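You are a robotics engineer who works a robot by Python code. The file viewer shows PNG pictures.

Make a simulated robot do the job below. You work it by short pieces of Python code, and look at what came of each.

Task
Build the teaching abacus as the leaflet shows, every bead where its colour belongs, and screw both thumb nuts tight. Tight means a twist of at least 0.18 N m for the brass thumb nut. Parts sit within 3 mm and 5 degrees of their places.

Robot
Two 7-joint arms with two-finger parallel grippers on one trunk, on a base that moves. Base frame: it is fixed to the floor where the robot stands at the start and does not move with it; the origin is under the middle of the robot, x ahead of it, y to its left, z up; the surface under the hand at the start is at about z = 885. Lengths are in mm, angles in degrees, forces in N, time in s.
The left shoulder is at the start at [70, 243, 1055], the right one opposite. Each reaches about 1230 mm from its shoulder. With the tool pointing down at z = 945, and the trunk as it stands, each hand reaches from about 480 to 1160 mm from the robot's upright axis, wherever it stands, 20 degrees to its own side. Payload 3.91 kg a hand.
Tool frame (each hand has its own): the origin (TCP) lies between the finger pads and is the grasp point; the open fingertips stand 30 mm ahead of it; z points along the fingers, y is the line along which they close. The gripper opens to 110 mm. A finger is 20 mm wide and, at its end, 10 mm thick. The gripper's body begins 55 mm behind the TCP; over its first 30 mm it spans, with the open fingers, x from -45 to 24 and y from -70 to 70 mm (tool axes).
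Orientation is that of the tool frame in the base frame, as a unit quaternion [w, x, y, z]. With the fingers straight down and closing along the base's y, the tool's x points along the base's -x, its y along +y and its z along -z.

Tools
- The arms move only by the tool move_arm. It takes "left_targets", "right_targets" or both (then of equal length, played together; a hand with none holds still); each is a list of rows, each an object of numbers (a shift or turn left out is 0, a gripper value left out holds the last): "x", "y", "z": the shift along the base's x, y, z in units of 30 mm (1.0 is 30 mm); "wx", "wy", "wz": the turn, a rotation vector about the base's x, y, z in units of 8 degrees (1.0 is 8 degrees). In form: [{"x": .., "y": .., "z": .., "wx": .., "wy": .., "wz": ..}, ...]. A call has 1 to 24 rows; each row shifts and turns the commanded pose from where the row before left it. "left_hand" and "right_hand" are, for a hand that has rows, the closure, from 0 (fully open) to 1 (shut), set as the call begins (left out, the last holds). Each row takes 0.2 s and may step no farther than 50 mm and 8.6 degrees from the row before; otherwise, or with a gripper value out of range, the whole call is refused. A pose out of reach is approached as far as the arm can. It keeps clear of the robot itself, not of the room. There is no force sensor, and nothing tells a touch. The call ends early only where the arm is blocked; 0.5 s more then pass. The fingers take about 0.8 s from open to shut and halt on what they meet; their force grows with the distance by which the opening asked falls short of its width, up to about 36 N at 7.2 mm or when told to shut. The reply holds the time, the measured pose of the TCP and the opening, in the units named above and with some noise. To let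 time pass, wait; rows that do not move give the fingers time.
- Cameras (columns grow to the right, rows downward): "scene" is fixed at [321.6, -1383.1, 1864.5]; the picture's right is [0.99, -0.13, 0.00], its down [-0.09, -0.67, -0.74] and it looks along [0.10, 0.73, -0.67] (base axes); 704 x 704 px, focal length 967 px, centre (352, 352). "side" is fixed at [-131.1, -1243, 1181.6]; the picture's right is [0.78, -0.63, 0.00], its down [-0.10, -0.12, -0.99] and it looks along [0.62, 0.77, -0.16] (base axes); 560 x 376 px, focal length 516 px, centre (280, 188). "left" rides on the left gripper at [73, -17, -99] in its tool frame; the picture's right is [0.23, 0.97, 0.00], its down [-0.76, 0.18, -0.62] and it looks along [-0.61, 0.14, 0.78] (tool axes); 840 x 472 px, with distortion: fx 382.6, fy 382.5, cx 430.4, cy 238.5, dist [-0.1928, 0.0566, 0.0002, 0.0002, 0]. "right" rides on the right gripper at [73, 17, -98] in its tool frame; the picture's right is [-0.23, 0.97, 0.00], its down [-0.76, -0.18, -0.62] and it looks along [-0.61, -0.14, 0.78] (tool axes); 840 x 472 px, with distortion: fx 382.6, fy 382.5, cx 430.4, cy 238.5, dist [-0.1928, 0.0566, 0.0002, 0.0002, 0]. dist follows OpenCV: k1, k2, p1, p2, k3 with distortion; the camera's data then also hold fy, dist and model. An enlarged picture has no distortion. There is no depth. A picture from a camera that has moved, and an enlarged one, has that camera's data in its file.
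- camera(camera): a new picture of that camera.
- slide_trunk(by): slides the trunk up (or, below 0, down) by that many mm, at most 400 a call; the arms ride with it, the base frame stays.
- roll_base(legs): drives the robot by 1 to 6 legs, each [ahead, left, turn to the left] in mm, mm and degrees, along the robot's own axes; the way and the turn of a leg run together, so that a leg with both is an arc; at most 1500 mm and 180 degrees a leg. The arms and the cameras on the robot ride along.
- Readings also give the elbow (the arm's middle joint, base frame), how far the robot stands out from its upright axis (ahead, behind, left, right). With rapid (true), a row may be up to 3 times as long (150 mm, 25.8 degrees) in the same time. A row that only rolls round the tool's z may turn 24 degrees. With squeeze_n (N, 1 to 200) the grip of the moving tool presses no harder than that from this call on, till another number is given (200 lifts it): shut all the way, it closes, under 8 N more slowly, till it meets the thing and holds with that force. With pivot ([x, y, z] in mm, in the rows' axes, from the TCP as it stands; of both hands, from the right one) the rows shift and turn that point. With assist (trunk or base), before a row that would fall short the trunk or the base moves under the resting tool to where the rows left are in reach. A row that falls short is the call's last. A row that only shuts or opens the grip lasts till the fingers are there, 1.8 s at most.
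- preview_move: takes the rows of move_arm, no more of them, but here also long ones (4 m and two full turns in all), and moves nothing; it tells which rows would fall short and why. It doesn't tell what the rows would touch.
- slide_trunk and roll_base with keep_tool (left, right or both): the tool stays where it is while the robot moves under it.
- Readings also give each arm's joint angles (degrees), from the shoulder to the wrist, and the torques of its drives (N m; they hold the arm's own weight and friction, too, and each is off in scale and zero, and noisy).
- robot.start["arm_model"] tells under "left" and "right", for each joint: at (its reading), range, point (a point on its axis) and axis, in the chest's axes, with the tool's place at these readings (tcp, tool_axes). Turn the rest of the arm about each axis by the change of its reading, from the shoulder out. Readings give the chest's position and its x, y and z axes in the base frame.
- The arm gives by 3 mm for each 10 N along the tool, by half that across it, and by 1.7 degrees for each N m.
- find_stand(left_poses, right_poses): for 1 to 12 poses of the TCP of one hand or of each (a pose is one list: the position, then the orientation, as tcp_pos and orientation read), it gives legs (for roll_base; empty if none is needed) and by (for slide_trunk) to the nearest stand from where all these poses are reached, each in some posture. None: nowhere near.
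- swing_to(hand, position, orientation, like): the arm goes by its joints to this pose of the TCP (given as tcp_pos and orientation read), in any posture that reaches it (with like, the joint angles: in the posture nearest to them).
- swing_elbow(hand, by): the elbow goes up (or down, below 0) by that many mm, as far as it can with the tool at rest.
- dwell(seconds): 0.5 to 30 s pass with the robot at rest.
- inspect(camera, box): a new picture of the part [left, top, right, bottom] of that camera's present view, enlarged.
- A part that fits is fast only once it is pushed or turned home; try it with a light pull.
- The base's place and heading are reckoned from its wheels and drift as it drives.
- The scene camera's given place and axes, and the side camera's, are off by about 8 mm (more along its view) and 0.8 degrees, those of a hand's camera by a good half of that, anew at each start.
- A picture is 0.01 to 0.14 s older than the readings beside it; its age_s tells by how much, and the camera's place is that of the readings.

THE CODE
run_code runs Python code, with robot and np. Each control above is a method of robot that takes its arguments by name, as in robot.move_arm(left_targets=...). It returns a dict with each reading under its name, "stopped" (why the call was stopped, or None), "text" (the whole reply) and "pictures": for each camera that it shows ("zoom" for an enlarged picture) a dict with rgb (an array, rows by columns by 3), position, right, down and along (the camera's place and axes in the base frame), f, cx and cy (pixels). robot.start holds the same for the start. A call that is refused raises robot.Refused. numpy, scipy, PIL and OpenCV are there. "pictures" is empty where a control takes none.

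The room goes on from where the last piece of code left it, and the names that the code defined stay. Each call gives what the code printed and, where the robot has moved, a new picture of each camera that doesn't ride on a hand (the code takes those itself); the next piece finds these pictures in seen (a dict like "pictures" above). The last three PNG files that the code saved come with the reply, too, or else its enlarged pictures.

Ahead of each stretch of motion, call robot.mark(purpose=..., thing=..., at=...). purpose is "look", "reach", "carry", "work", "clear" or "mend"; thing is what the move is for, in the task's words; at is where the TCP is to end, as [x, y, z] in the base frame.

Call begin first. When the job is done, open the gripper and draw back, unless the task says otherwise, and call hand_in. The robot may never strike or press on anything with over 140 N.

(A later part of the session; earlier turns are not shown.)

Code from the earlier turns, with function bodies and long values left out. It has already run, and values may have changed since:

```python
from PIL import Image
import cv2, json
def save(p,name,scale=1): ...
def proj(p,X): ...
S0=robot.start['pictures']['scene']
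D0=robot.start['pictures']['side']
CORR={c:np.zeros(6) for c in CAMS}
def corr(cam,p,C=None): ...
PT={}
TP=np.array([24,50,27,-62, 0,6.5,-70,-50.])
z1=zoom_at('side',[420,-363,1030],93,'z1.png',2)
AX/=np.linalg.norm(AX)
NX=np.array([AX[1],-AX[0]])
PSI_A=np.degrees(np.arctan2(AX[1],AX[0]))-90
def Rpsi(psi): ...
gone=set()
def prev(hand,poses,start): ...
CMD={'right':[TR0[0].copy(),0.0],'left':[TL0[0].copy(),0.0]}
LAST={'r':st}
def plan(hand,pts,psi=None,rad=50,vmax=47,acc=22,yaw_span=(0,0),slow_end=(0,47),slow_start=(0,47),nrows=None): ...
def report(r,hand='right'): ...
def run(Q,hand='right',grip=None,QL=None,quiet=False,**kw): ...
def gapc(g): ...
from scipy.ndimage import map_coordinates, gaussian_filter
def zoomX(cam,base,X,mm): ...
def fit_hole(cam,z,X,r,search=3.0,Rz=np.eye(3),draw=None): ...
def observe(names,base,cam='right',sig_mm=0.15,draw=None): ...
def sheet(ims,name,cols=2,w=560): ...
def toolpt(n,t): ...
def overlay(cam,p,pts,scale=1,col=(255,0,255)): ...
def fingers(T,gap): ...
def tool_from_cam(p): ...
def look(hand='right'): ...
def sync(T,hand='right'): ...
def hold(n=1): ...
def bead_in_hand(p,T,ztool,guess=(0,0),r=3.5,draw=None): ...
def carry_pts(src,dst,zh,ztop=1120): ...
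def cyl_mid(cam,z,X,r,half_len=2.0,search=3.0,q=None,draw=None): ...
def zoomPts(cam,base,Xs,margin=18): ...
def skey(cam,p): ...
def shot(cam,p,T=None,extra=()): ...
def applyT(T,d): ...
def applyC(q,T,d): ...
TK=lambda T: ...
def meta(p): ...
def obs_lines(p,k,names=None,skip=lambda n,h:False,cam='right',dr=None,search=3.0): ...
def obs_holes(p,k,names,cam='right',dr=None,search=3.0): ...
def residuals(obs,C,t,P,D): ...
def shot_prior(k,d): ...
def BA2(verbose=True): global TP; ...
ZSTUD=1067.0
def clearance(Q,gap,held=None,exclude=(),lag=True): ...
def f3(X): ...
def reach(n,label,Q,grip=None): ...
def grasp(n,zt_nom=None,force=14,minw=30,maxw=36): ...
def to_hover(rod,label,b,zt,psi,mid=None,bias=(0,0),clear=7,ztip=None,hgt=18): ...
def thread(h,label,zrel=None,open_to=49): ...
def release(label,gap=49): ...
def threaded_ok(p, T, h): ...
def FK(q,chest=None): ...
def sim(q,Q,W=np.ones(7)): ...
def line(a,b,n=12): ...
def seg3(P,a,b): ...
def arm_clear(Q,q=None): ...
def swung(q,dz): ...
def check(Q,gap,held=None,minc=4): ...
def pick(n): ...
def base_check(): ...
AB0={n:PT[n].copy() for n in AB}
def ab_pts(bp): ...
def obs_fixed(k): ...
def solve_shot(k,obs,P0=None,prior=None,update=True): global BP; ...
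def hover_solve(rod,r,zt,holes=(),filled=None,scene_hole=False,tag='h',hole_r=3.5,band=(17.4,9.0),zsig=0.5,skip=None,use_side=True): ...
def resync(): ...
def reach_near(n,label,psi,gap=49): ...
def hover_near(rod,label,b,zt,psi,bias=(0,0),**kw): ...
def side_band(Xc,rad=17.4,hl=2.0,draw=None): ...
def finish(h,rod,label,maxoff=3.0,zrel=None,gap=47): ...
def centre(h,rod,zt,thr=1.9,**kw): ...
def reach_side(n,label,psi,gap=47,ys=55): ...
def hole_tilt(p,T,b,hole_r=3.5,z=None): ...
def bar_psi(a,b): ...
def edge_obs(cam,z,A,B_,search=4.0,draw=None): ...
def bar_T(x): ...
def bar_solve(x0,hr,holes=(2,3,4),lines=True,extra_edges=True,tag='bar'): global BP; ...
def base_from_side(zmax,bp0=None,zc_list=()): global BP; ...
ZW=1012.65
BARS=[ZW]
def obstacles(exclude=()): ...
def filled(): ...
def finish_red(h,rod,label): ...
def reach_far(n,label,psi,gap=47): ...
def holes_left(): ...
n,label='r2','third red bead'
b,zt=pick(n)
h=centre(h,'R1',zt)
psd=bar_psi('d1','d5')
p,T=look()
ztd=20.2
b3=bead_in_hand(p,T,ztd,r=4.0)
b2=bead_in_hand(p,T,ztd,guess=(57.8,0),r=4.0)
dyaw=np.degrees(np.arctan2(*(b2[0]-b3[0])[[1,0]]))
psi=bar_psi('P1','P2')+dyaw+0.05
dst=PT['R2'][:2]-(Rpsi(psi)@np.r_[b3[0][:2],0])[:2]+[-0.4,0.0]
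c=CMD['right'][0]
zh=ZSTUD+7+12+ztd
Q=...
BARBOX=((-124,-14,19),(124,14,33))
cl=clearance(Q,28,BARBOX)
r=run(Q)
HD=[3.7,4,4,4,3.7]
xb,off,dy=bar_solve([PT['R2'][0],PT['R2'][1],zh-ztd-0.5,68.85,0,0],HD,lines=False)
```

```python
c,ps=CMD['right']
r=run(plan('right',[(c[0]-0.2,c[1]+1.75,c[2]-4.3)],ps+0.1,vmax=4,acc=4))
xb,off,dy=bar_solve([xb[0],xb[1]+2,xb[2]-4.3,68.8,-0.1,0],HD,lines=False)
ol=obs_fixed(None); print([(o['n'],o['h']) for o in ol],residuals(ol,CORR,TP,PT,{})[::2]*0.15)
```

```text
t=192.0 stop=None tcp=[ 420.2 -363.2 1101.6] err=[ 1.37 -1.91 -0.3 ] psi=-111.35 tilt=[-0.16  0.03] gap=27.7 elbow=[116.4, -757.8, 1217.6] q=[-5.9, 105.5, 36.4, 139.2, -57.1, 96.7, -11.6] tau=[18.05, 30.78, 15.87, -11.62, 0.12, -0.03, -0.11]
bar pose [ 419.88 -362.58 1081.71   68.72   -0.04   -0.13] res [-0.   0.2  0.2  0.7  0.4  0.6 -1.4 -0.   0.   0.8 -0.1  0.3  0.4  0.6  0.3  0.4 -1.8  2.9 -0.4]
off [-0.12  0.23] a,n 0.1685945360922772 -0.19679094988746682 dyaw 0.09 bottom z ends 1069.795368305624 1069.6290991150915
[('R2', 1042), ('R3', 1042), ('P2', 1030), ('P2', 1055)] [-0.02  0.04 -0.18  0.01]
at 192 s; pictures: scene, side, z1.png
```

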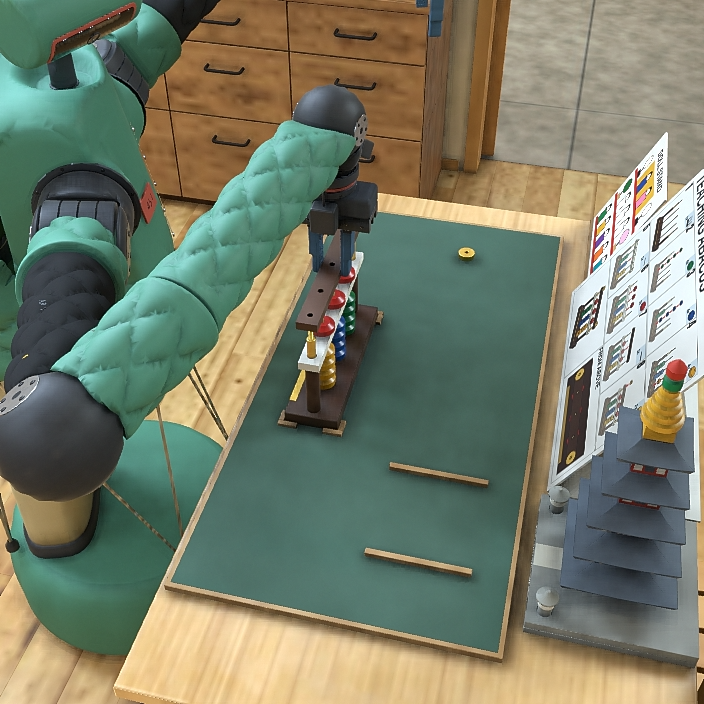

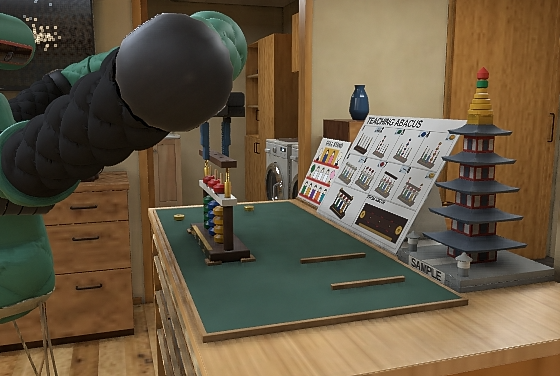

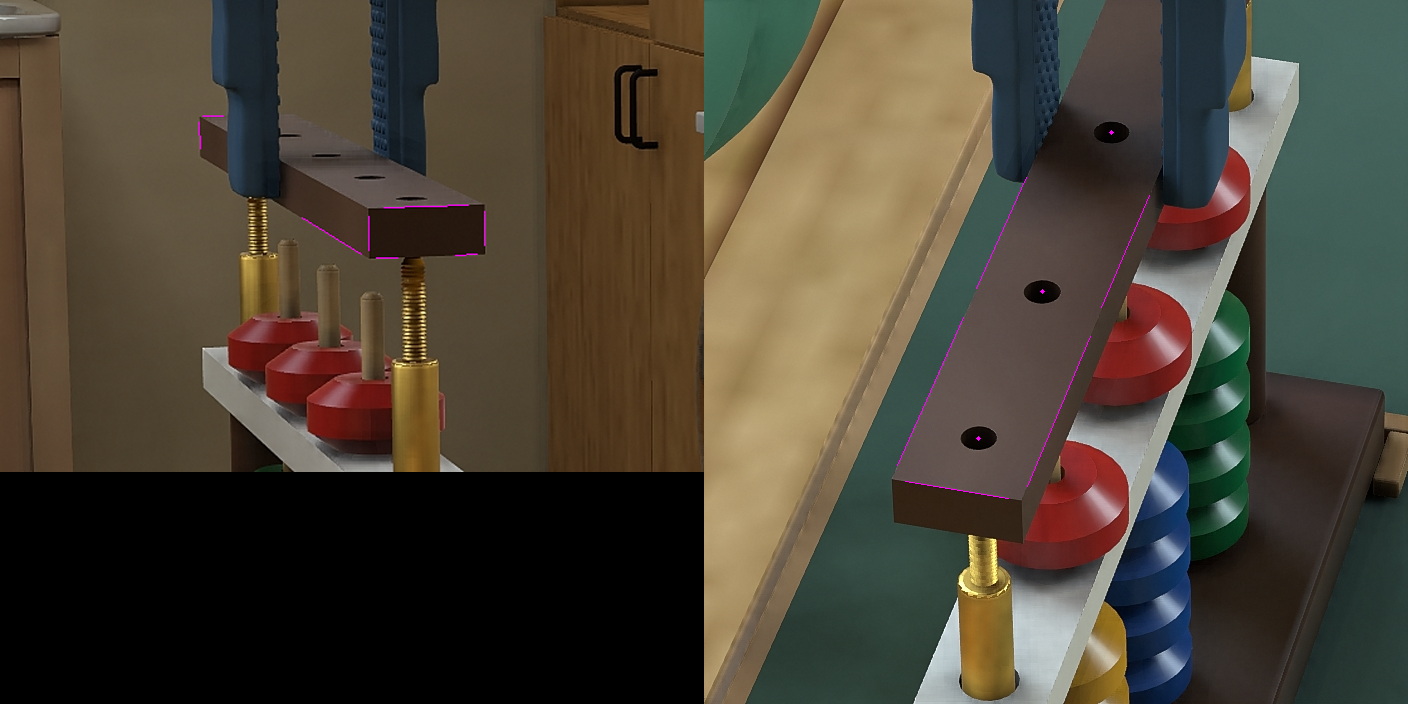

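```python
c,ps=CMD['right']
r=run(plan('right',[(c[0]-0.15,c[1]+0.2,c[2]-27.3)],ps+0.05,vmax=6,acc=4,slow_start=(7,3),slow_end=(4,3)))
xb,off,dy=bar_solve([xb[0],xb[1],xb[2]-27.3,68.8,0,0],HD,holes=(),lines=False)
if abs(xb[2]-1054.2)<1.8 and abs(xb[4])<0.8:
    r=release('dark top bar',44); report(r); resync()
    xb,off,dy=bar_solve(xb,HD,holes=(),lines=False)
save(zoomX('side',D0,[420,-363,990],280),'z2.png',2)
```

```text
t=193.7 stop=None tcp=[ 419.9 -362.3 1074.1] err=[ 1.22 -1.21 -0.5 ] psi=-111.35 tilt=[-0.25 -0.03] gap=27.7 elbow=[123.9, -762.6, 1200.7] q=[-8.0, 104.0, 36.0, 140.9, -59.9, 95.8, -10.8] tau=[18.42, 30.25, 16.11, -11.06, 0.04, -0.13, -0.1]
bar pose [ 419.11 -362.85 1054.1    68.71    0.52   -0.1 ] res [-0.8  0.9 -0.2  1.  -0.3  0.2  0.2  2.1  1.4  0.1 -0.7 -1.8 -0.1 -0.3]
off [0.7 0.6] a,n 0.8160450758977549 0.43293211358451494 dyaw 0.1 bottom z ends 1041.1128775248505 1043.0857481716057
t=194.4 stop=None tcp=[ 419.8 -361.9 1074. ] err=[ 1.12 -0.81 -0.6 ] psi=-111.35 tilt=[-0.22  0.12] gap=43.6 elbow=[121.0, -760.9, 1201.6] q=[-8.0, 104.0, 36.0, 140.9, -59.9, 95.7, -10.8] tau=[18.18, 30.66, 16.14, -10.63, -0.07, -0.19, -0.05]
bar pose [ 419.61 -362.4  1054.57   68.88   -0.06   -0.08] res [-0.4  1.3  0.3  0.5 -0.2 -0.2  0.5  0.5  2.8 -1.8 -0.1  0.1 -0.3]
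off [0.16 0.04] a,n 0.093295374104111 0.1320715984879335 dyaw -0.07 bottom z ends 1042.6871747108316 1042.4588208671416
at 194 s; pictures: scene, side, z1.png, z2.png
```

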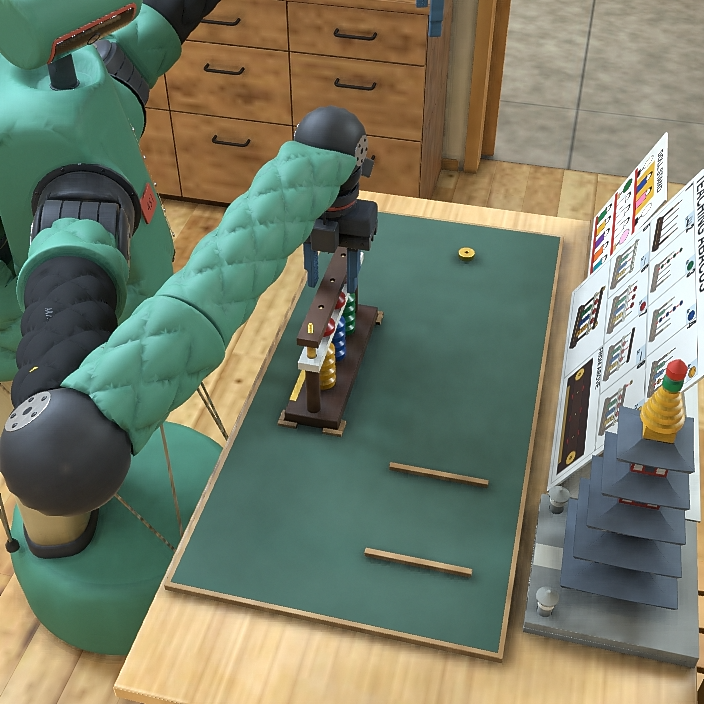

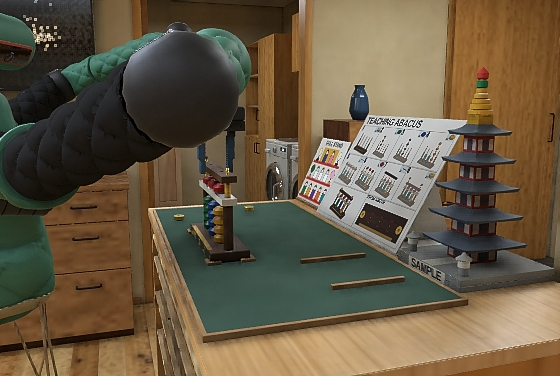

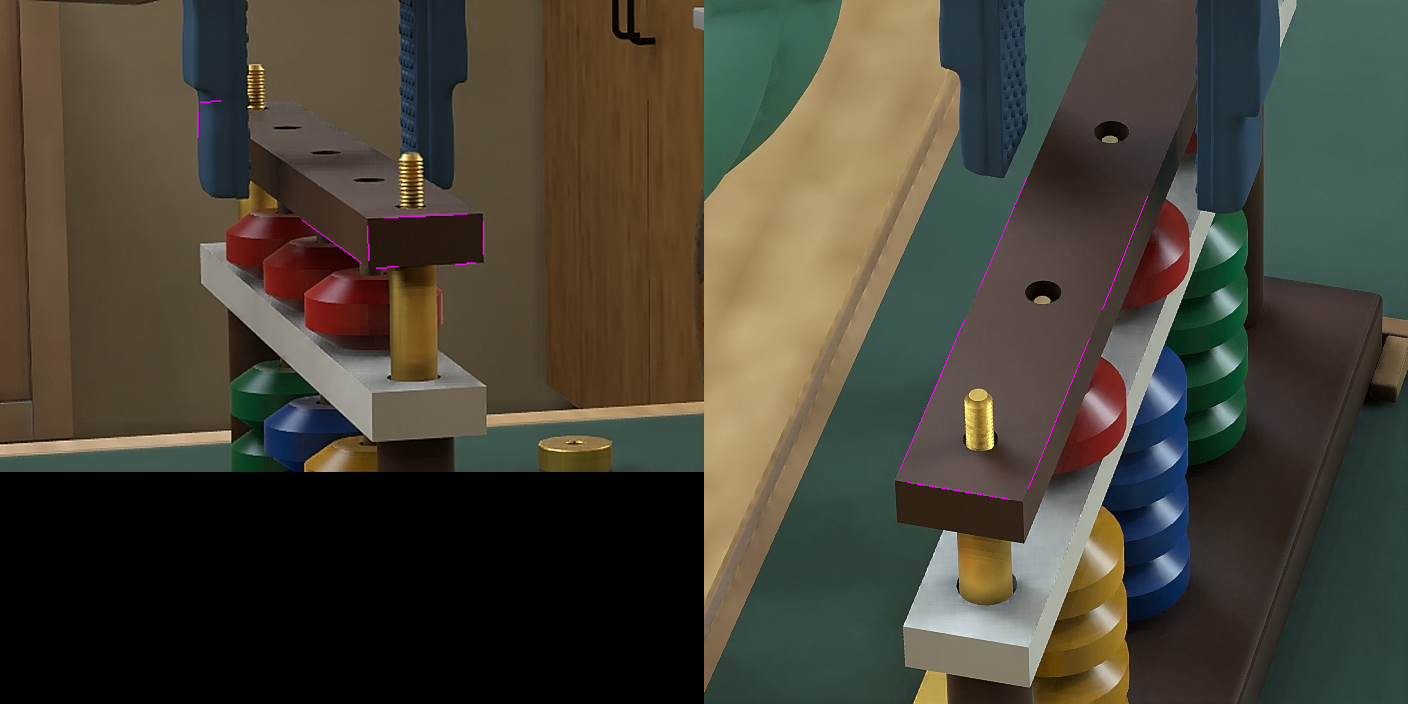

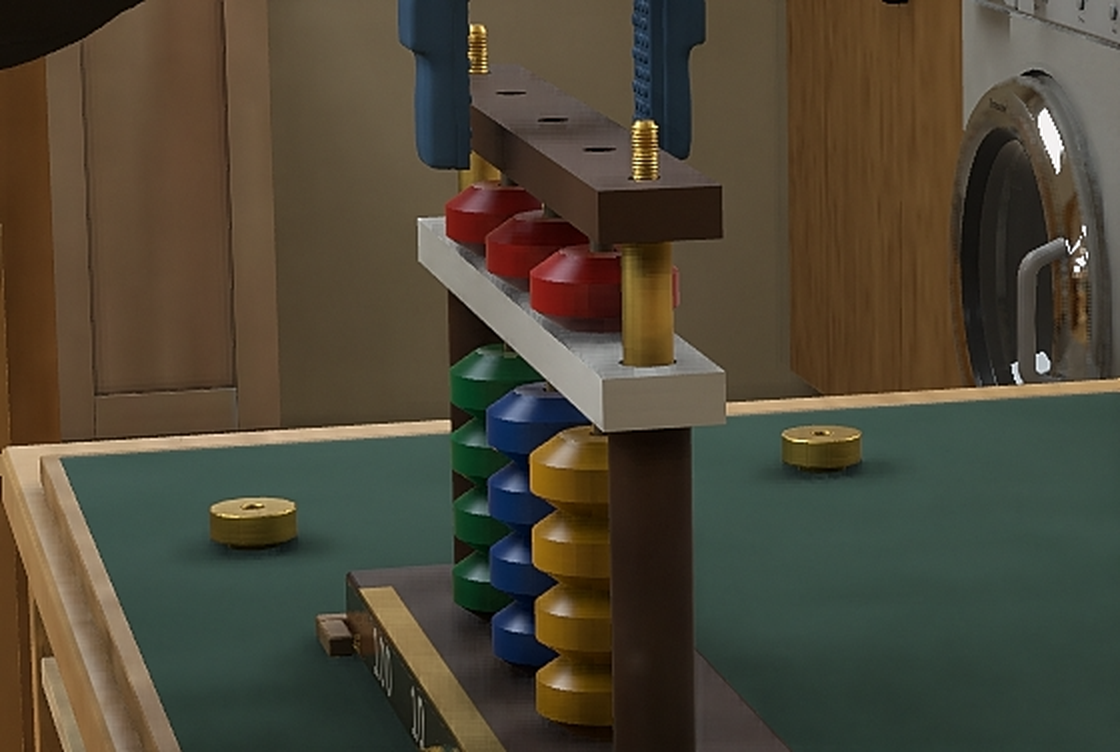

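```python
a=zoomX('side',D0,PT['n2'],60); b_=zoomX('side',D0,PT['n1'],60); c_=zoomX('scene',S0,PT['n1'],60)
def crop(z,cam,X,w,s):
    u,v=proj(corr(cam,z),X); im=Image.fromarray(z['rgb'].astype(np.uint8)).crop((int(u-w),int(v-w),int(u+w),int(v+w))); q=corr(cam,z)
    print(cam,'mm/px',(X-q['position'])@q['along']/z['f']/s); return np.asarray(im.resize((int(2*w*s),int(2*w*s)),Image.LANCZOS))
d_=zoomX('side',D0,PT['P2'],60)
sheet([crop(a,'side',PT['n2']-[0,0,5],56,5),crop(b_,'side',PT['n1']-[0,0,5],56,5),crop(c_,'scene',PT['n1']-[0,0,5],56,5),crop(d_,'side',np.r_[PT['P2'][:2],1060],56,5)],'z1.png')
# thread pitch from the start picture
q=corr('side',z1); hs=np.arange(1044,1064,0.02); U=proj(q,np.array([(*AB0['P2'][:2],h_) for h_ in hs]))
pr=np.mean([map_coordinates(np.asarray(z1['rgb'],float).mean(2),[U[:,1],U[:,0]+d],order=1) for d in(-3,-1,1,3)],0); pr-=gaussian_filter(pr,60)
ps_=np.arange(0.6,3,0.01); print('pitch',ps_[np.argmax([abs((pr*np.exp(2j*np.pi*hs/p_)).sum()) for p_ in ps_])])
```

```text
side mm/px 0.08288068408525377
side mm/px 0.09001889133103548
scene mm/px 0.055122570615721234
side mm/px 0.06049080938051003
pitch 1.0000000000000004
at 194 s; pictures: z1.png
```

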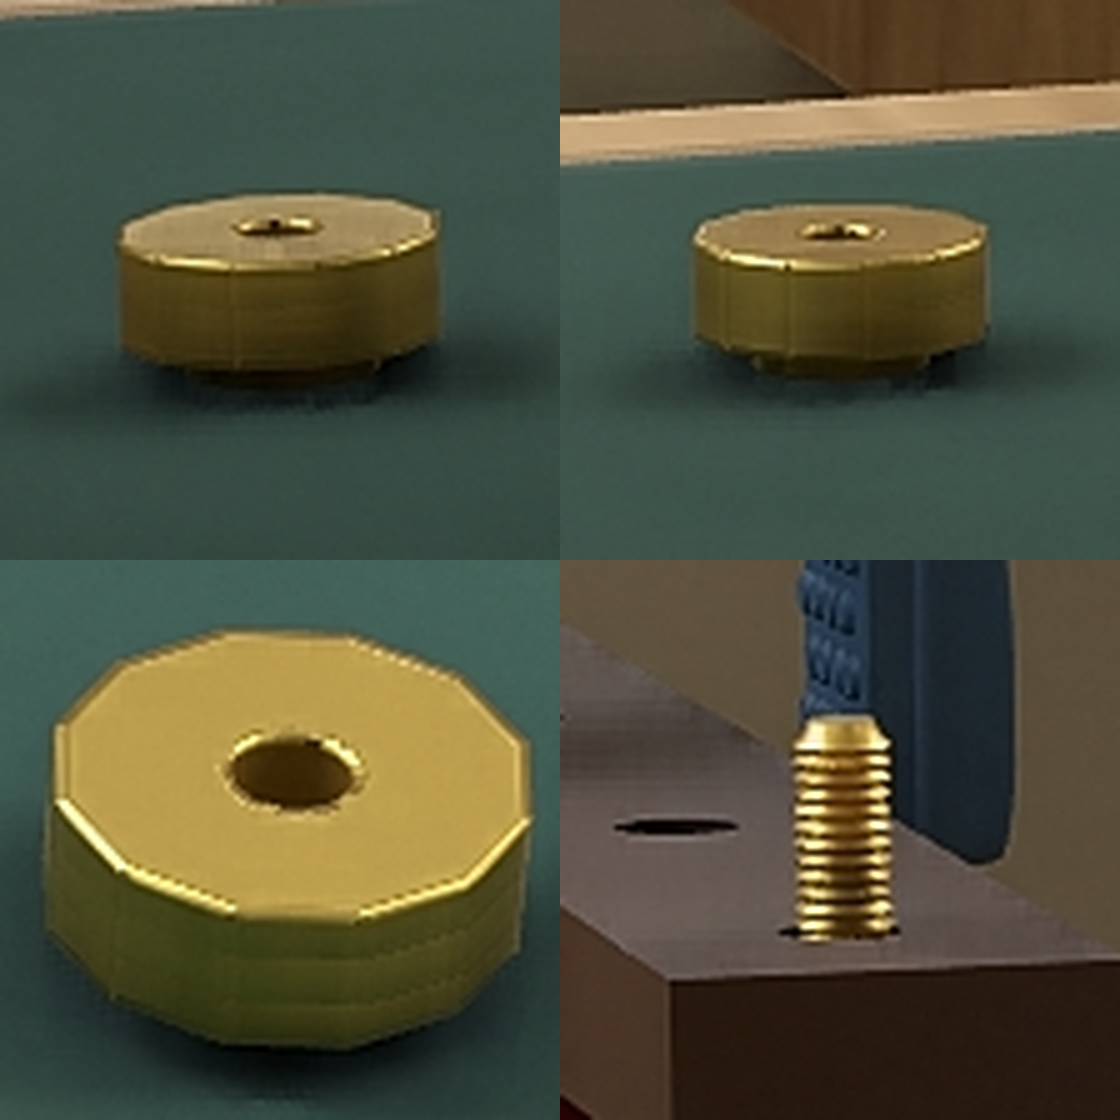

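```python
def fit_poly(cam,z,X,Rz=np.eye(3),ap=13.0,search=2.5,th0=None,mask=None,draw=None):
    """centre (in the plane through X) and flat direction of the nut's top outline"""
    q=corr(cam,z); A=np.asarray(z['rgb'],float); im=gaussian_filter((A[...,0]+A[...,1])/2-A[...,2]*0.8,1.0)
    S=lambda P:(lambda U:map_coordinates(im,[U[...,1]-.5,U[...,0]-.5],order=1,mode='nearest'))(proj(q,P))
    def pts(x,d):
        a=np.radians(x[2]+30*np.arange(12)); n=np.stack([np.cos(a),np.sin(a)],1); t=np.stack([-np.sin(a),np.cos(a)],1)
        L=x[:2]+n[:,None]*(ap+d)+t[:,None]*np.linspace(-3.1,3.1,7)[None,:,None]
        return X+L@Rz[:,:2].T
    def score(x):
        g=(S(pts(x,-0.2))-S(pts(x,0.2)))
        if mask is not None: g=g[mask(x[2]+30*np.arange(12))]
        return np.sqrt(np.abs(g)).mean()
    best=max(((score(np.array([dx,dy,t])),dx,dy,t) for dx in np.arange(-search,search+.01,0.3) for dy in np.arange(-search,search+.01,0.3) for t in(np.arange(-15,15,3) if th0 is None else[th0])))
    from scipy.optimize import minimize
    x0=np.array(best[1:],float); s=minimize(lambda x:-score(x),x0,method='Nelder-Mead',options=dict(initial_simplex=x0+np.vstack([np.zeros(3),np.diag([.15,.15,1.5])]),xatol=0.01,fatol=1e-4))
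    if draw is not None:
        I=np.ascontiguousarray(z['rgb']).astype(np.uint8).copy()
        for u,v in proj(q,pts(s.x,0)).reshape(-1,2): cv2.circle(I,(int(u),int(v)),1,(255,0,255),-1)
        draw.append(I)
    return s.x,-s.fun
dr=[]
print('n1',fit_poly('scene',c_,np.r_[PT['n1'][:2],906.9],draw=dr)); sheet([dr[0][250:450,250:450]],'z1.png',1,800)
c=CMD['right']
for n,z in(('P2',1097),('P1',1097)):
    x,y,_=PT[n]
    for p0 in(20,50):
        print(n,p0,prev('right',[((x,y,1125),c[1]),((x,y,z),p0),((x,y,z),p0-165),((x,y,z),p0-330)],(c[0],c[1])))
cc=np.r_[c[0],c[1]]
for n,s in(('n1','P2'),('n2','P1')):
    x,y,_=PT[n]; Q=np.vstack([line(cc,np.r_[cc[:2],1110,cc[3]],3),line(np.r_[cc[:2],1110,cc[3]],(x,y,1090,-21),8),line((x,y,1090,-21),(x,y,928,-21),5)]); a=arm_clear(Q); print(n,a)
    print(s,arm_clear(np.vstack([line((x,y,928,-21),(x,y,1100,-21),4),line((x,y,1100,-21),(*PT[s][:2],1100,20),8)]),a[-1]))
```

```text
n1 (array([  0.15,  -0.03, -11.75]), np.float64(5.076777786870922))
P2 20 every row is in reach
P2 50 right hand would fall short: row 2 (row 2: joint 6, 7 at its end (1 is at the shoulder); short by 2.0 mm and 8.0 degrees; another posture of the arm reaches the last pose; with assist the robot looks for a place from which the rows are in reach)
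P1 20 every row is in reach
P1 50 every row is in reach
n1 ((93, 'upper', [666.0, -131.0, 928.0]), 'elbow min z', 1197, 'end', [444.0, -540.0, 1303.0], [-54.0, 143.0, 53.0, 117.0, -69.0, 67.0, -93.0])
P2 ((93, 'upper', [666.0, -131.0, 928.0]), 'elbow min z', 1040, 'end', [84.0, -779.0, 1040.0], [161.0, 94.0, -122.0, 137.0, -63.0, 118.0, -149.0])
n2 ((60, 'fore2', [466.0, -113.0, 928.0]), 'elbow min z', 1197, 'end', [399.0, -552.0, 1349.0], [-46.0, 141.0, 52.0, 141.0, -72.0, 61.0, -73.0])
P1 ((59, 'fore2', [466.0, -113.0, 928.0]), 'elbow min z', 1262, 'end', [237.0, -710.0, 1262.0], [-36.0, 116.0, 64.0, 137.0, -58.0, 91.0, -133.0])
at 194 s; pictures: scene, side, z1.png
```

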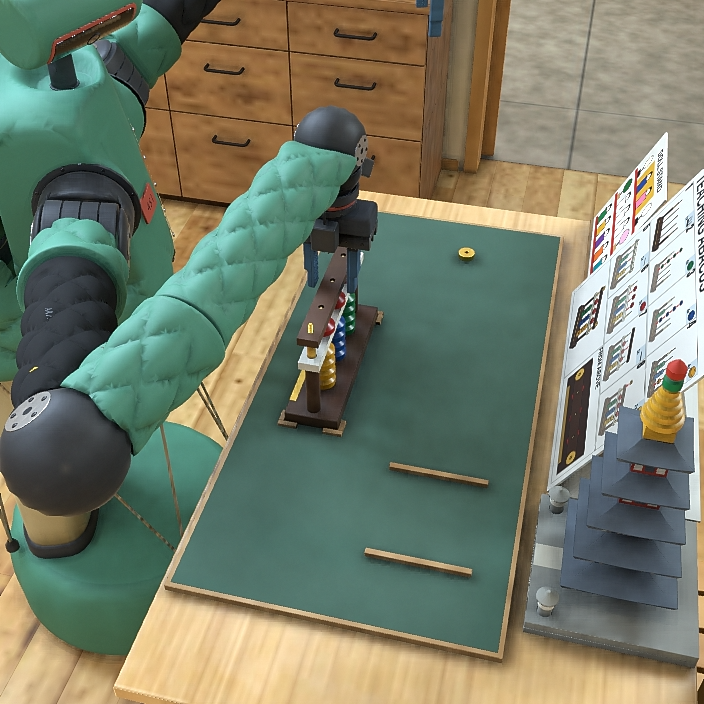

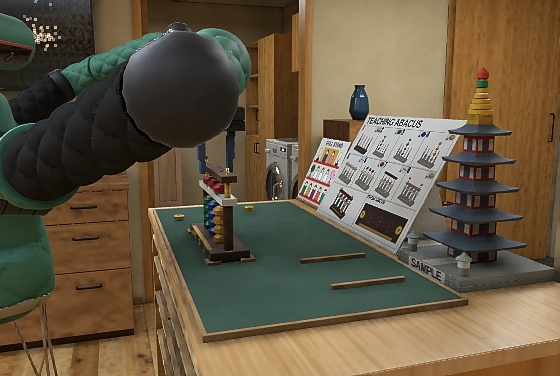

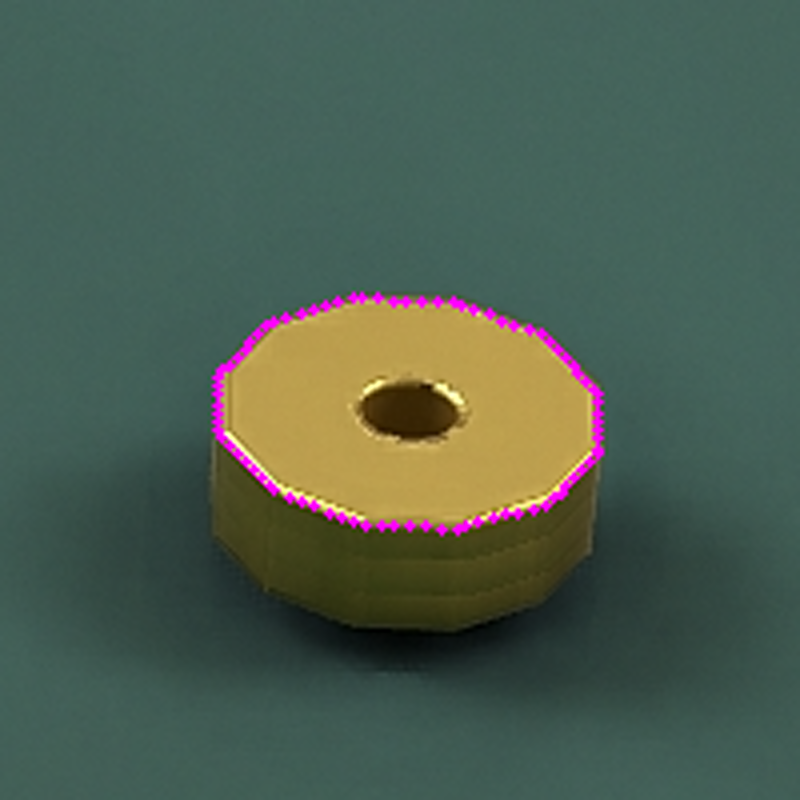

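```python
q0=np.array(LAST['r']['right_joint angles'])
def trip(q,start,n,s,psin,psis):
    x,y,_=PT[n]; Q=np.vstack([line(start,np.r_[start[:2],1110,start[3]],3),line(np.r_[start[:2],1110,start[3]],(x,y,1060,psin),8),line((x,y,1060,psin),(x,y,928,psin),4)]); a=arm_clear(Q,q)
    end=np.r_[PT[s][:2],1100,psis]
    b_=arm_clear(np.vstack([line((x,y,928,psin),(x,y,1060,psin),3),line((x,y,1060,psin),end+[0,0,20,0],9),line(end+[0,0,20,0],end,2)]),a[-1])
    print('  ',n,a[0][0],a[-3],a[-1],'->',s,b_[0][0],b_[-3],b_[-1]); return np.array(b_[-1]),end
for dz in(0,200):
    q1=swung(q0,dz) if dz else q0
    for order in((('n1','P1',50),('n2','P2',15)),(('n2','P1',50),('n1','P2',15)),(('n2','P2',15),('n1','P1',50))):
        print(dz,order); q,e=trip(q1,cc,*order[0][:2],-42,order[0][2]); trip(q,e,*order[1][:2],-42,order[1][2])
def trip(q,start,n,s,psin,psis):
    x,y,_=PT[n]; Q=np.vstack([line(start,np.r_[start[:2],1110,start[3]],3),line(np.r_[start[:2],1110,start[3]],(x,y,1060,psin),8),line((x,y,1060,psin),(x,y,928,psin),4)]); a=arm_clear(Q,q)
    end=np.r_[PT[s][:2],1100,psis]
    b_=arm_clear(np.vstack([line((x,y,928,psin),(x,y,1060,psin),3),line((x,y,1060,psin),end+[0,0,20,0],9),line(end+[0,0,20,0],end,2)]),a[-1])
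    print('  ',n,a[0][0],a[-2],a[-1],'->',s,b_[0][0],b_[-2],b_[-1]); return np.array(b_[-1]),end
print('---')
for dz in(0,200):
    q1=swung(q0,dz) if dz else q0
    for order in((('n1','P1',50),('n2','P2',15)),(('n2','P2',15),('n1','P1',50))):
        print(dz,order); q,e=trip(q1,cc,*order[0][:2],-42,order[0][2]); trip(q,e,*order[1][:2],-42,order[1][2])
```

```text
0 (('n1', 'P1', 50), ('n2', 'P2', 15))
   n1 102 end [-52.0, 144.0, 51.0, 117.0, -68.0, 65.0, -73.0] -> P1 102 end [-40.0, 115.0, 69.0, 137.0, -58.0, 93.0, -162.0]
   n2 63 end [-43.0, 143.0, 50.0, 141.0, -71.0, 59.0, -53.0] -> P2 64 end [58.0, 99.0, -26.0, 137.0, -62.0, 107.0, -150.0]
0 (('n2', 'P1', 50), ('n1', 'P2', 15))
   n2 63 end [-44.0, 143.0, 50.0, 141.0, -71.0, 59.0, -53.0] -> P1 63 end [-41.0, 115.0, 69.0, 137.0, -58.0, 93.0, -162.0]
   n1 100 end [-53.0, 144.0, 51.0, 117.0, -68.0, 65.0, -73.0] -> P2 101 end [56.0, 100.0, -24.0, 137.0, -61.0, 107.0, -150.0]
0 (('n2', 'P2', 15), ('n1', 'P1', 50))
   n2 63 end [-44.0, 143.0, 50.0, 141.0, -71.0, 59.0, -53.0] -> P2 63 end [58.0, 99.0, -26.0, 137.0, -62.0, 108.0, -150.0]
   n1 125 end [134.0, 32.0, -137.0, 117.0, -62.0, 59.0, -76.0] -> P1 124 end [147.0, 64.0, -120.0, 137.0, -57.0, 90.0, -164.0]
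200 (('n1', 'P1', 50), ('n2', 'P2', 15))
   n1 120 end [-49.0, 146.0, 46.0, 117.0, -65.0, 62.0, -75.0] -> P1 120 end [-36.0, 116.0, 64.0, 137.0, -58.0, 91.0, -163.0]
   n2 71 end [-39.0, 146.0, 46.0, 141.0, -68.0, 55.0, -55.0] -> P2 71 end [47.0, 105.0, -18.0, 137.0, -60.0, 101.0, -153.0]
200 (('n2', 'P1', 50), ('n1', 'P2', 15))
   n2 72 end [-39.0, 146.0, 45.0, 141.0, -68.0, 54.0, -55.0] -> P1 72 end [-36.0, 116.0, 64.0, 137.0, -58.0, 91.0, -163.0]
   n1 118 end [-49.0, 146.0, 47.0, 117.0, -65.0, 62.0, -74.0] -> P2 118 end [-13.0, 85.0, 51.0, 137.0, -63.0, 119.0, -143.0]
200 (('n2', 'P2', 15), ('n1', 'P1', 50))
   n2 72 end [-39.0, 146.0, 45.0, 141.0, -68.0, 54.0, -55.0] -> P2 72 end [47.0, 105.0, -18.0, 137.0, -60.0, 101.0, -153.0]
   n1 119 end [-49.0, 146.0, 47.0, 117.0, -65.0, 62.0, -74.0] -> P1 118 end [-37.0, 116.0, 65.0, 137.0, -58.0, 91.0, -163.0]
---
0 (('n1', 'P1', 50), ('n2', 'P2', 15))
   n1 102 [442.0, -532.0, 1316.0] [-52.0, 144.0, 51.0, 117.0, -68.0, 65.0, -73.0] -> P1 102 [246.0, -713.0, 1246.0] [-40.0, 115.0, 69.0, 137.0, -58.0, 93.0, -162.0]
   n2 63 [393.0, -542.0, 1365.0] [-43.0, 143.0, 50.0, 141.0, -71.0, 59.0, -53.0] -> P2 64 [25.0, -774.0, 1123.0] [58.0, 99.0, -26.0, 137.0, -62.0, 107.0, -150.0]
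0 (('n2', 'P2', 15), ('n1', 'P1', 50))
   n2 63 [393.0, -543.0, 1364.0] [-44.0, 143.0, 50.0, 141.0, -71.0, 59.0, -53.0] -> P2 63 [26.0, -774.0, 1122.0] [58.0, 99.0, -26.0, 137.0, -62.0, 108.0, -150.0]
   n1 125 [431.0, -498.0, 1364.0] [134.0, 32.0, -137.0, 117.0, -62.0, 59.0, -76.0] -> P1 124 [230.0, -707.0, 1273.0] [147.0, 64.0, -120.0, 137.0, -57.0, 90.0, -164.0]
200 (('n1', 'P1', 50), ('n2', 'P2', 15))
   n1 120 [436.0, -515.0, 1342.0] [-49.0, 146.0, 46.0, 117.0, -65.0, 62.0, -75.0] -> P1 120 [237.0, -710.0, 1261.0] [-36.0, 116.0, 64.0, 137.0, -58.0, 91.0, -163.0]
   n2 71 [381.0, -520.0, 1396.0] [-39.0, 146.0, 46.0, 141.0, -68.0, 55.0, -55.0] -> P2 71 [-4.0, -761.0, 1174.0] [47.0, 105.0, -18.0, 137.0, -60.0, 101.0, -153.0]
200 (('n2', 'P2', 15), ('n1', 'P1', 50))
   n2 72 [381.0, -519.0, 1398.0] [-39.0, 146.0, 45.0, 141.0, -68.0, 54.0, -55.0] -> P2 72 [-4.0, -761.0, 1174.0] [47.0, 105.0, -18.0, 137.0, -60.0, 101.0, -153.0]
   n1 119 [436.0, -517.0, 1339.0] [-49.0, 146.0, 47.0, 117.0, -65.0, 62.0, -74.0] -> P1 118 [238.0, -710.0, 1259.0] [-37.0, 116.0, 65.0, 137.0, -58.0, 91.0, -163.0]
at 194 s; pictures: none, as the robot has not moved
```

```python
x,y,_=PT['n1']; qn=np.array([-52.,144,51,117,-68,65,-73]); end=np.r_[PT['P2'][:2],1115,15]
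for via in([(x,y,1060,-42)],[(x,y,1000,-42),(620,-400,1060,-20)],[(x,y,1000,-42),(600,-480,1040,-20)],[(x,y,1160,-42),(470,-300,1160,0)],[(x,y,960,-42),(560,-470,980,-20),(480,-490,1115,0)]):
    pts=[np.array((x,y,928,-42.))]+[np.array(v,float) for v in via]+[end]
    Q=np.vstack([line(a,b_,7) for a,b_ in zip(pts[:-1],pts[1:])]); a=arm_clear(Q,qn); print(via,a[0][0],a[-2],a[-1])
mid=np.array([500,-330,1125,0.])
a=arm_clear(np.vstack([line((x,y,928,-42),(x,y,1050,-42),3),line((x,y,1050,-42),mid,8)]),qn); print(a)
for dz in(100,160):
    q1=swung(a[-1],dz); print(dz,q1.round(0),arm_clear(line(mid,end,8),q1))
```

```text
[(np.float64(666.1957887239), np.float64(-130.97213195643593), 1060, -42)] 102 [86.0, -779.0, 1053.0] [-23.0, 87.0, 63.0, 136.0, -61.0, 118.0, -144.0]
[(np.float64(666.1957887239), np.float64(-130.97213195643593), 1000, -42), (620, -400, 1060, -20)] 102 [8.0, -765.0, 1163.0] [47.0, 104.0, -15.0, 136.0, -59.0, 104.0, -152.0]
[(np.float64(666.1957887239), np.float64(-130.97213195643593), 1000, -42), (600, -480, 1040, -20)] 102 [74.0, -779.0, 1068.0] [-63.0, 87.0, 101.0, 136.0, -61.0, 116.0, -145.0]
[(np.float64(666.1957887239), np.float64(-130.97213195643593), 1160, -42), (470, -300, 1160, 0)] 102 [19.0, -770.0, 1146.0] [50.0, 101.0, -17.0, 136.0, -60.0, 106.0, -151.0]
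[(np.float64(666.1957887239), np.float64(-130.97213195643593), 960, -42), (560, -470, 980, -20), (480, -490, 1115, 0)] 82 [25.0, -772.0, 1136.0] [52.0, 100.0, -19.0, 136.0, -60.0, 108.0, -150.0]
((102, 'upper', [666.0, -131.0, 928.0]), 'elbow min z', 1241, 'end', [205.0, -728.0, 1241.0], [-32.0, 112.0, 59.0, 130.0, -60.0, 96.0, -123.0])
100 [ -11.  121.   33.  130.  -55.   84. -131.] ((118, 'fore', [389.0, -453.0, 1116.0]), 'elbow min z', 989, 'end', [144.0, -770.0, 989.0], [27.0, 79.0, 17.0, 136.0, -61.0, 127.0, -138.0])
160 [  -4.  129.   22.  130.  -50.   77. -136.] ((175, 'fore2', [398.0, -444.0, 1116.0]), 'elbow min z', 1196, 'end', [-11.0, -755.0, 1196.0], [43.0, 108.0, -14.0, 136.0, -58.0, 100.0, -155.0])
at 194 s; pictures: none, as the robot has not moved
```

```python
ZD=1054.5; BARS.append(ZD); ZN=906.9
g=PT['n2']; c=CMD['right'][0]
Q=plan('right',[(c[0],c[1],1122),(g[0]-4,g[1]-55,1118),(g[0],g[1],1030),(g[0],g[1],957)],0,rad=[35,60,40],slow_end=(10,16),yaw_span=(40,40)); check(Q,44)
robot.mark(purpose='reach',thing='first thumb nut',at=f3([g[0],g[1],927.5]))
r=run(Q,grip=gapc(40))
def nut_in_tool(p,T,ztool,guess=(0,0),dr=None,search=3.0,mask=None,th0=None):
    X=T[0]+T[1]@np.array([guess[0],guess[1],ztool]); z=zoomX('right',p,X,75)
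    x,s=fit_poly('right',z,X,Rz=T[1],search=search,draw=dr,mask=mask,th0=th0)
    return np.array([guess[0]+x[0],guess[1]+x[1],ztool]),(x[2]+15)%30-15,s
p,T=look(); dr=[]; zt=np.mean([T[0][2],r['right_tcp_pos'][2],957])-ZN
b,th,s=nut_in_tool(p,T,zt,dr=dr); print(b,th,s); sheet(dr,'z1.png',1,840); save(p,'r.png')
```

```text
rows 18 hand (6.4, 'tip1', [419.0, -361.0, 1075.0, -111.0]) arm ((75, 'fore2', [466.0, -113.0, 957.0]), 'elbow min z', 1197)
t=199.2 stop=None tcp=[ 465.3 -113.3  956.1] err=[-0.39 -0.52 -0.9 ] psi=-0.11 tilt=[-0.11 -0.11] gap=39.3 elbow=[392.8, -572.2, 1338.0] q=[-46.0, 139.0, 58.4, 141.2, -68.8, 66.5, -93.4] tau=[41.26, 9.32, 15.78, -8.29, 0.07, -0.03, -0.13]
[-1.1   2.62 49.92] -0.34219717870391975 6.959418431491325
at 199 s; pictures: scene, side, z1.png, r.png
```

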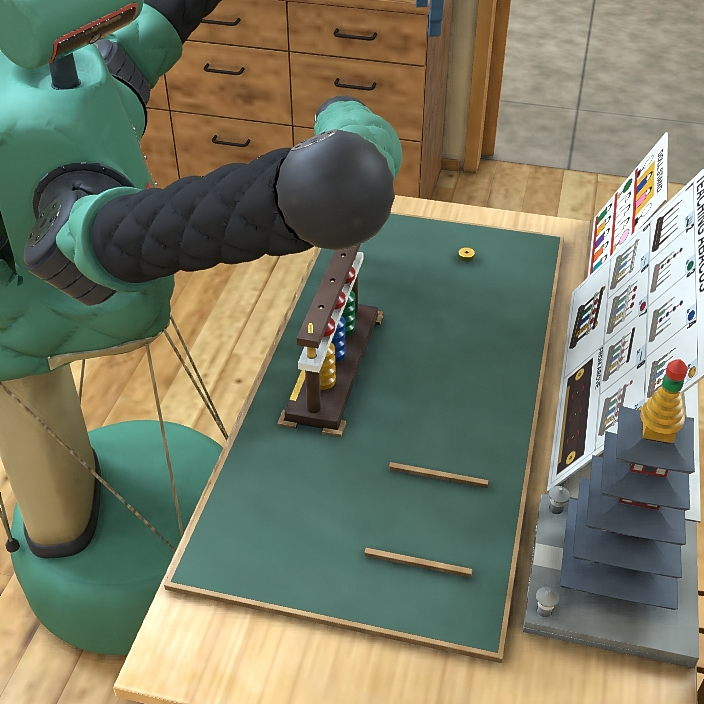

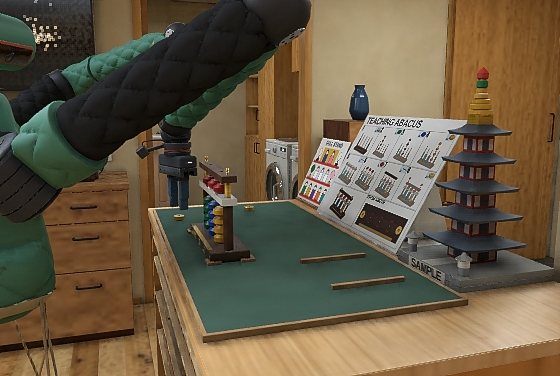

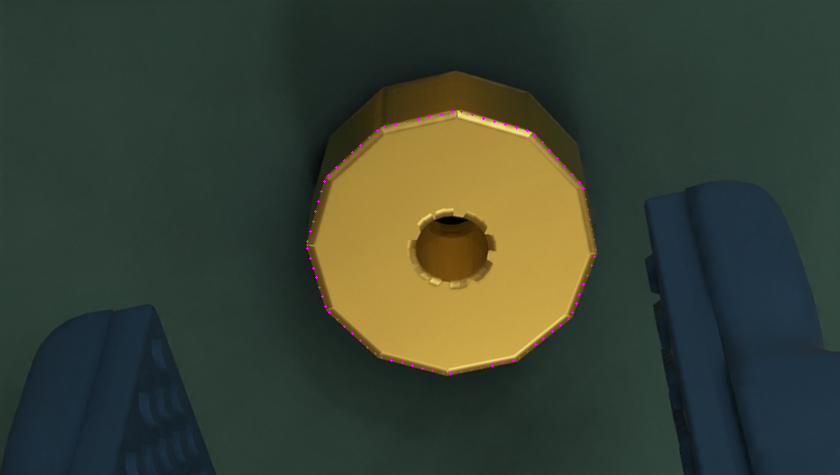

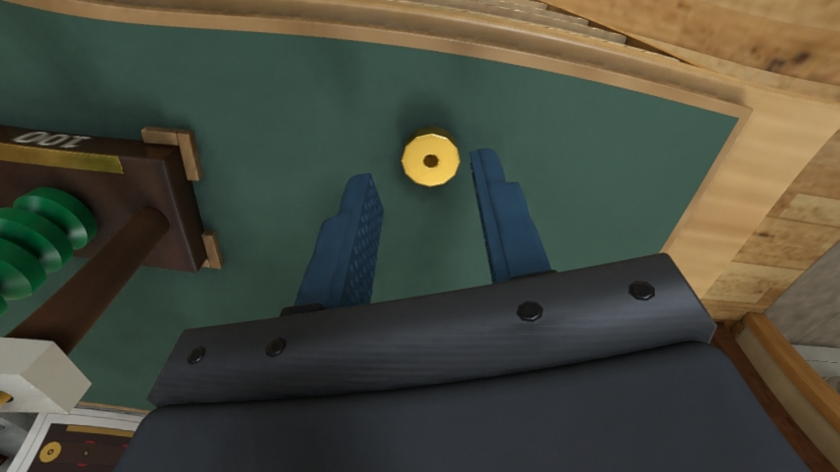

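```python
c,ps=CMD['right']; d=T[1]@np.r_[b[:2],0]
r=run(plan('right',[(c[0]+d[0],c[1]+d[1],c[2]-12),(c[0]+d[0],c[1]+d[1],927.6)],ps-th,rad=8,vmax=14,acc=10,slow_end=(6,7)))
p,T=look(); zs_=[r['right_tcp_pos'][2],T[0][2]]; print(nut_in_tool(p,T,20.3))
r=run(hold(1),grip=1.0,squeeze_n=16)
p,T=look(); zs_+=[r['right_tcp_pos'][2],T[0][2]]; zt=np.mean(zs_)-ZN
held_mask=lambda a:np.abs(np.sin(np.radians(a)))<0.95
dr=[]; b,th,s=nut_in_tool(p,T,zt,dr=dr,mask=held_mask); print(zs_,b,th,s); sheet(dr,'z1.png',1,840); gone.add('n2')
```

```text
t=200.5 stop=None tcp=[ 467.5 -110.4  926.7] err=[ 0.71 -0.24 -0.9 ] psi=-0.11 tilt=[-0.11 -0.11] gap=39.3 elbow=[410.9, -563.9, 1327.8] q=[-48.7, 140.3, 56.9, 141.5, -72.9, 64.6, -91.3] tau=[43.48, 8.53, 15.4, -6.56, 0.06, -0.07, -0.04]
(array([ 1.42, -0.89, 20.3 ]), np.float64(0.36250823214541583), np.float64(7.0912313153072954))
t=201.9 stop=None tcp=[ 467.4 -110.   926.5] err=[ 0.61  0.16 -1.1 ] psi=0.46 tilt=[-0.23 -0.  ] gap=26.2 elbow=[410.3, -565.6, 1326.5] q=[-48.8, 140.1, 57.0, 141.4, -72.8, 64.4, -92.0] tau=[41.91, 7.89, 15.63, -6.78, 0.26, 0.24, -0.09]
[926.7, np.float64(926.9452790645947), 926.5, np.float64(926.8770752131402)] [ 1.59  0.09 19.86] 0.047928963354069154 6.516771059525245
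at 202 s; pictures: scene, side, z1.png
```

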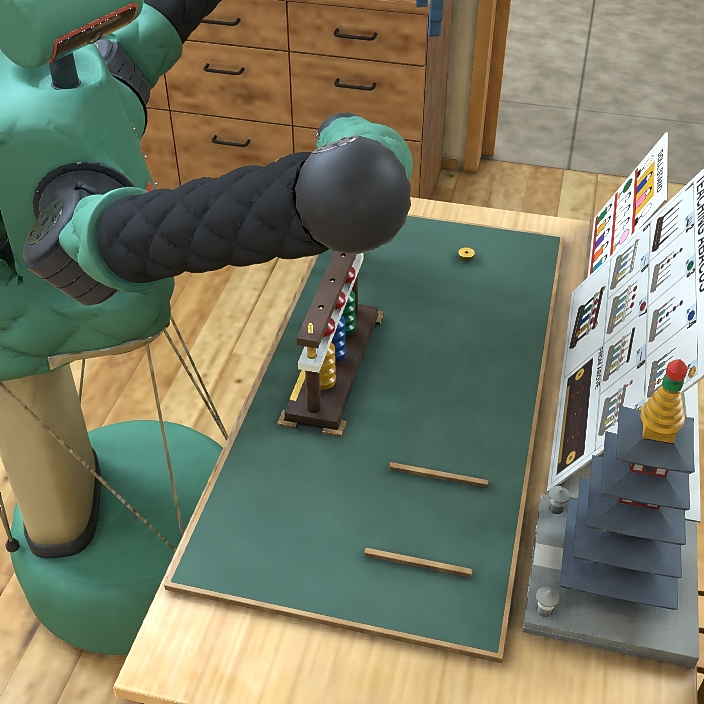

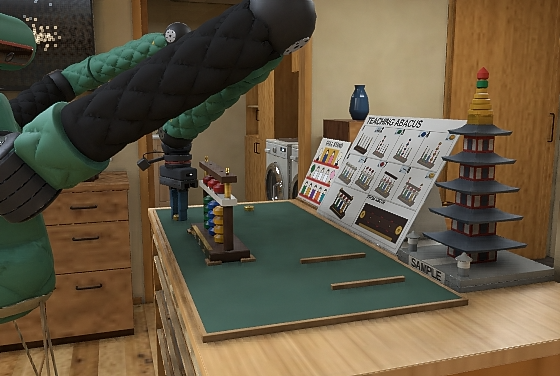

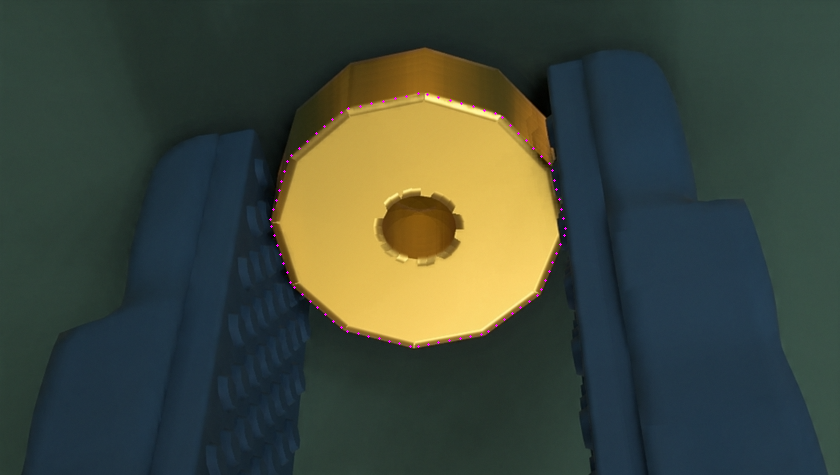

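```python
NB=b.copy(); psi=53.0
dst=PT['P1'][:2]-(Rpsi(psi)@np.r_[NB[:2],0])[:2]; c=CMD['right'][0]; zh=ZSTUD+23+12+NB[2]
Q=plan('right',[(c[0],c[1],1100),(*(dst+[2,45]),zh+12),(*dst,zh+8),(*dst,zh)],psi,rad=[70,25,8],slow_start=(8,12),slow_end=(10,9),yaw_span=(30,20))
NUTBOX=((-15,-14,19),(15,14,33)); check(Q,27,NUTBOX)
robot.mark(purpose='carry',thing='first thumb nut',at=f3([*dst,ZSTUD+10+NB[2]]))
r=run(Q); print(r['text'].split('\n')[13:16])
p,T=look(); save(p,'r.png')
zq=zoomX('right',p,np.r_[PT['P1'][:2],1075],70); save(zq,'z1.png')
sheet([zoomX('side',D0,np.r_[PT['P1'][:2],1080],100)['rgb'],zoomX('scene',S0,np.r_[PT['P1'][:2],1080],100)['rgb']],'z2.png',2,704)
```

```text
rows 11 hand (20.9, 'held', [460.0, -261.0, 1122.0, 53.0]) arm ((54, 'fore2', [467.0, -110.0, 928.0]), 'elbow min z', 1248)
t=205.1 stop=None tcp=[ 458.2 -262.8 1122.7] err=[-1.56 -2.14  0.84] psi=52.72 tilt=[-0.15  0.05] gap=26.1 elbow=[247.1, -716.4, 1251.2] q=[-39.7, 115.4, 72.3, 135.9, -55.7, 94.9, -163.3] tau=[30.5, 19.81, 16.8, -12.48, 0.15, -0.12, 0.01]
["right joints allow a turn about the tool's z of: [360.0, -10.0]", 'trunk travel left (down, up): [-500.0, 440.0]', 'robot x, y, heading: [1.8, 3.2, 0.1]']
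at 205 s; pictures: scene, side, r.png, z1.png, z2.png
```

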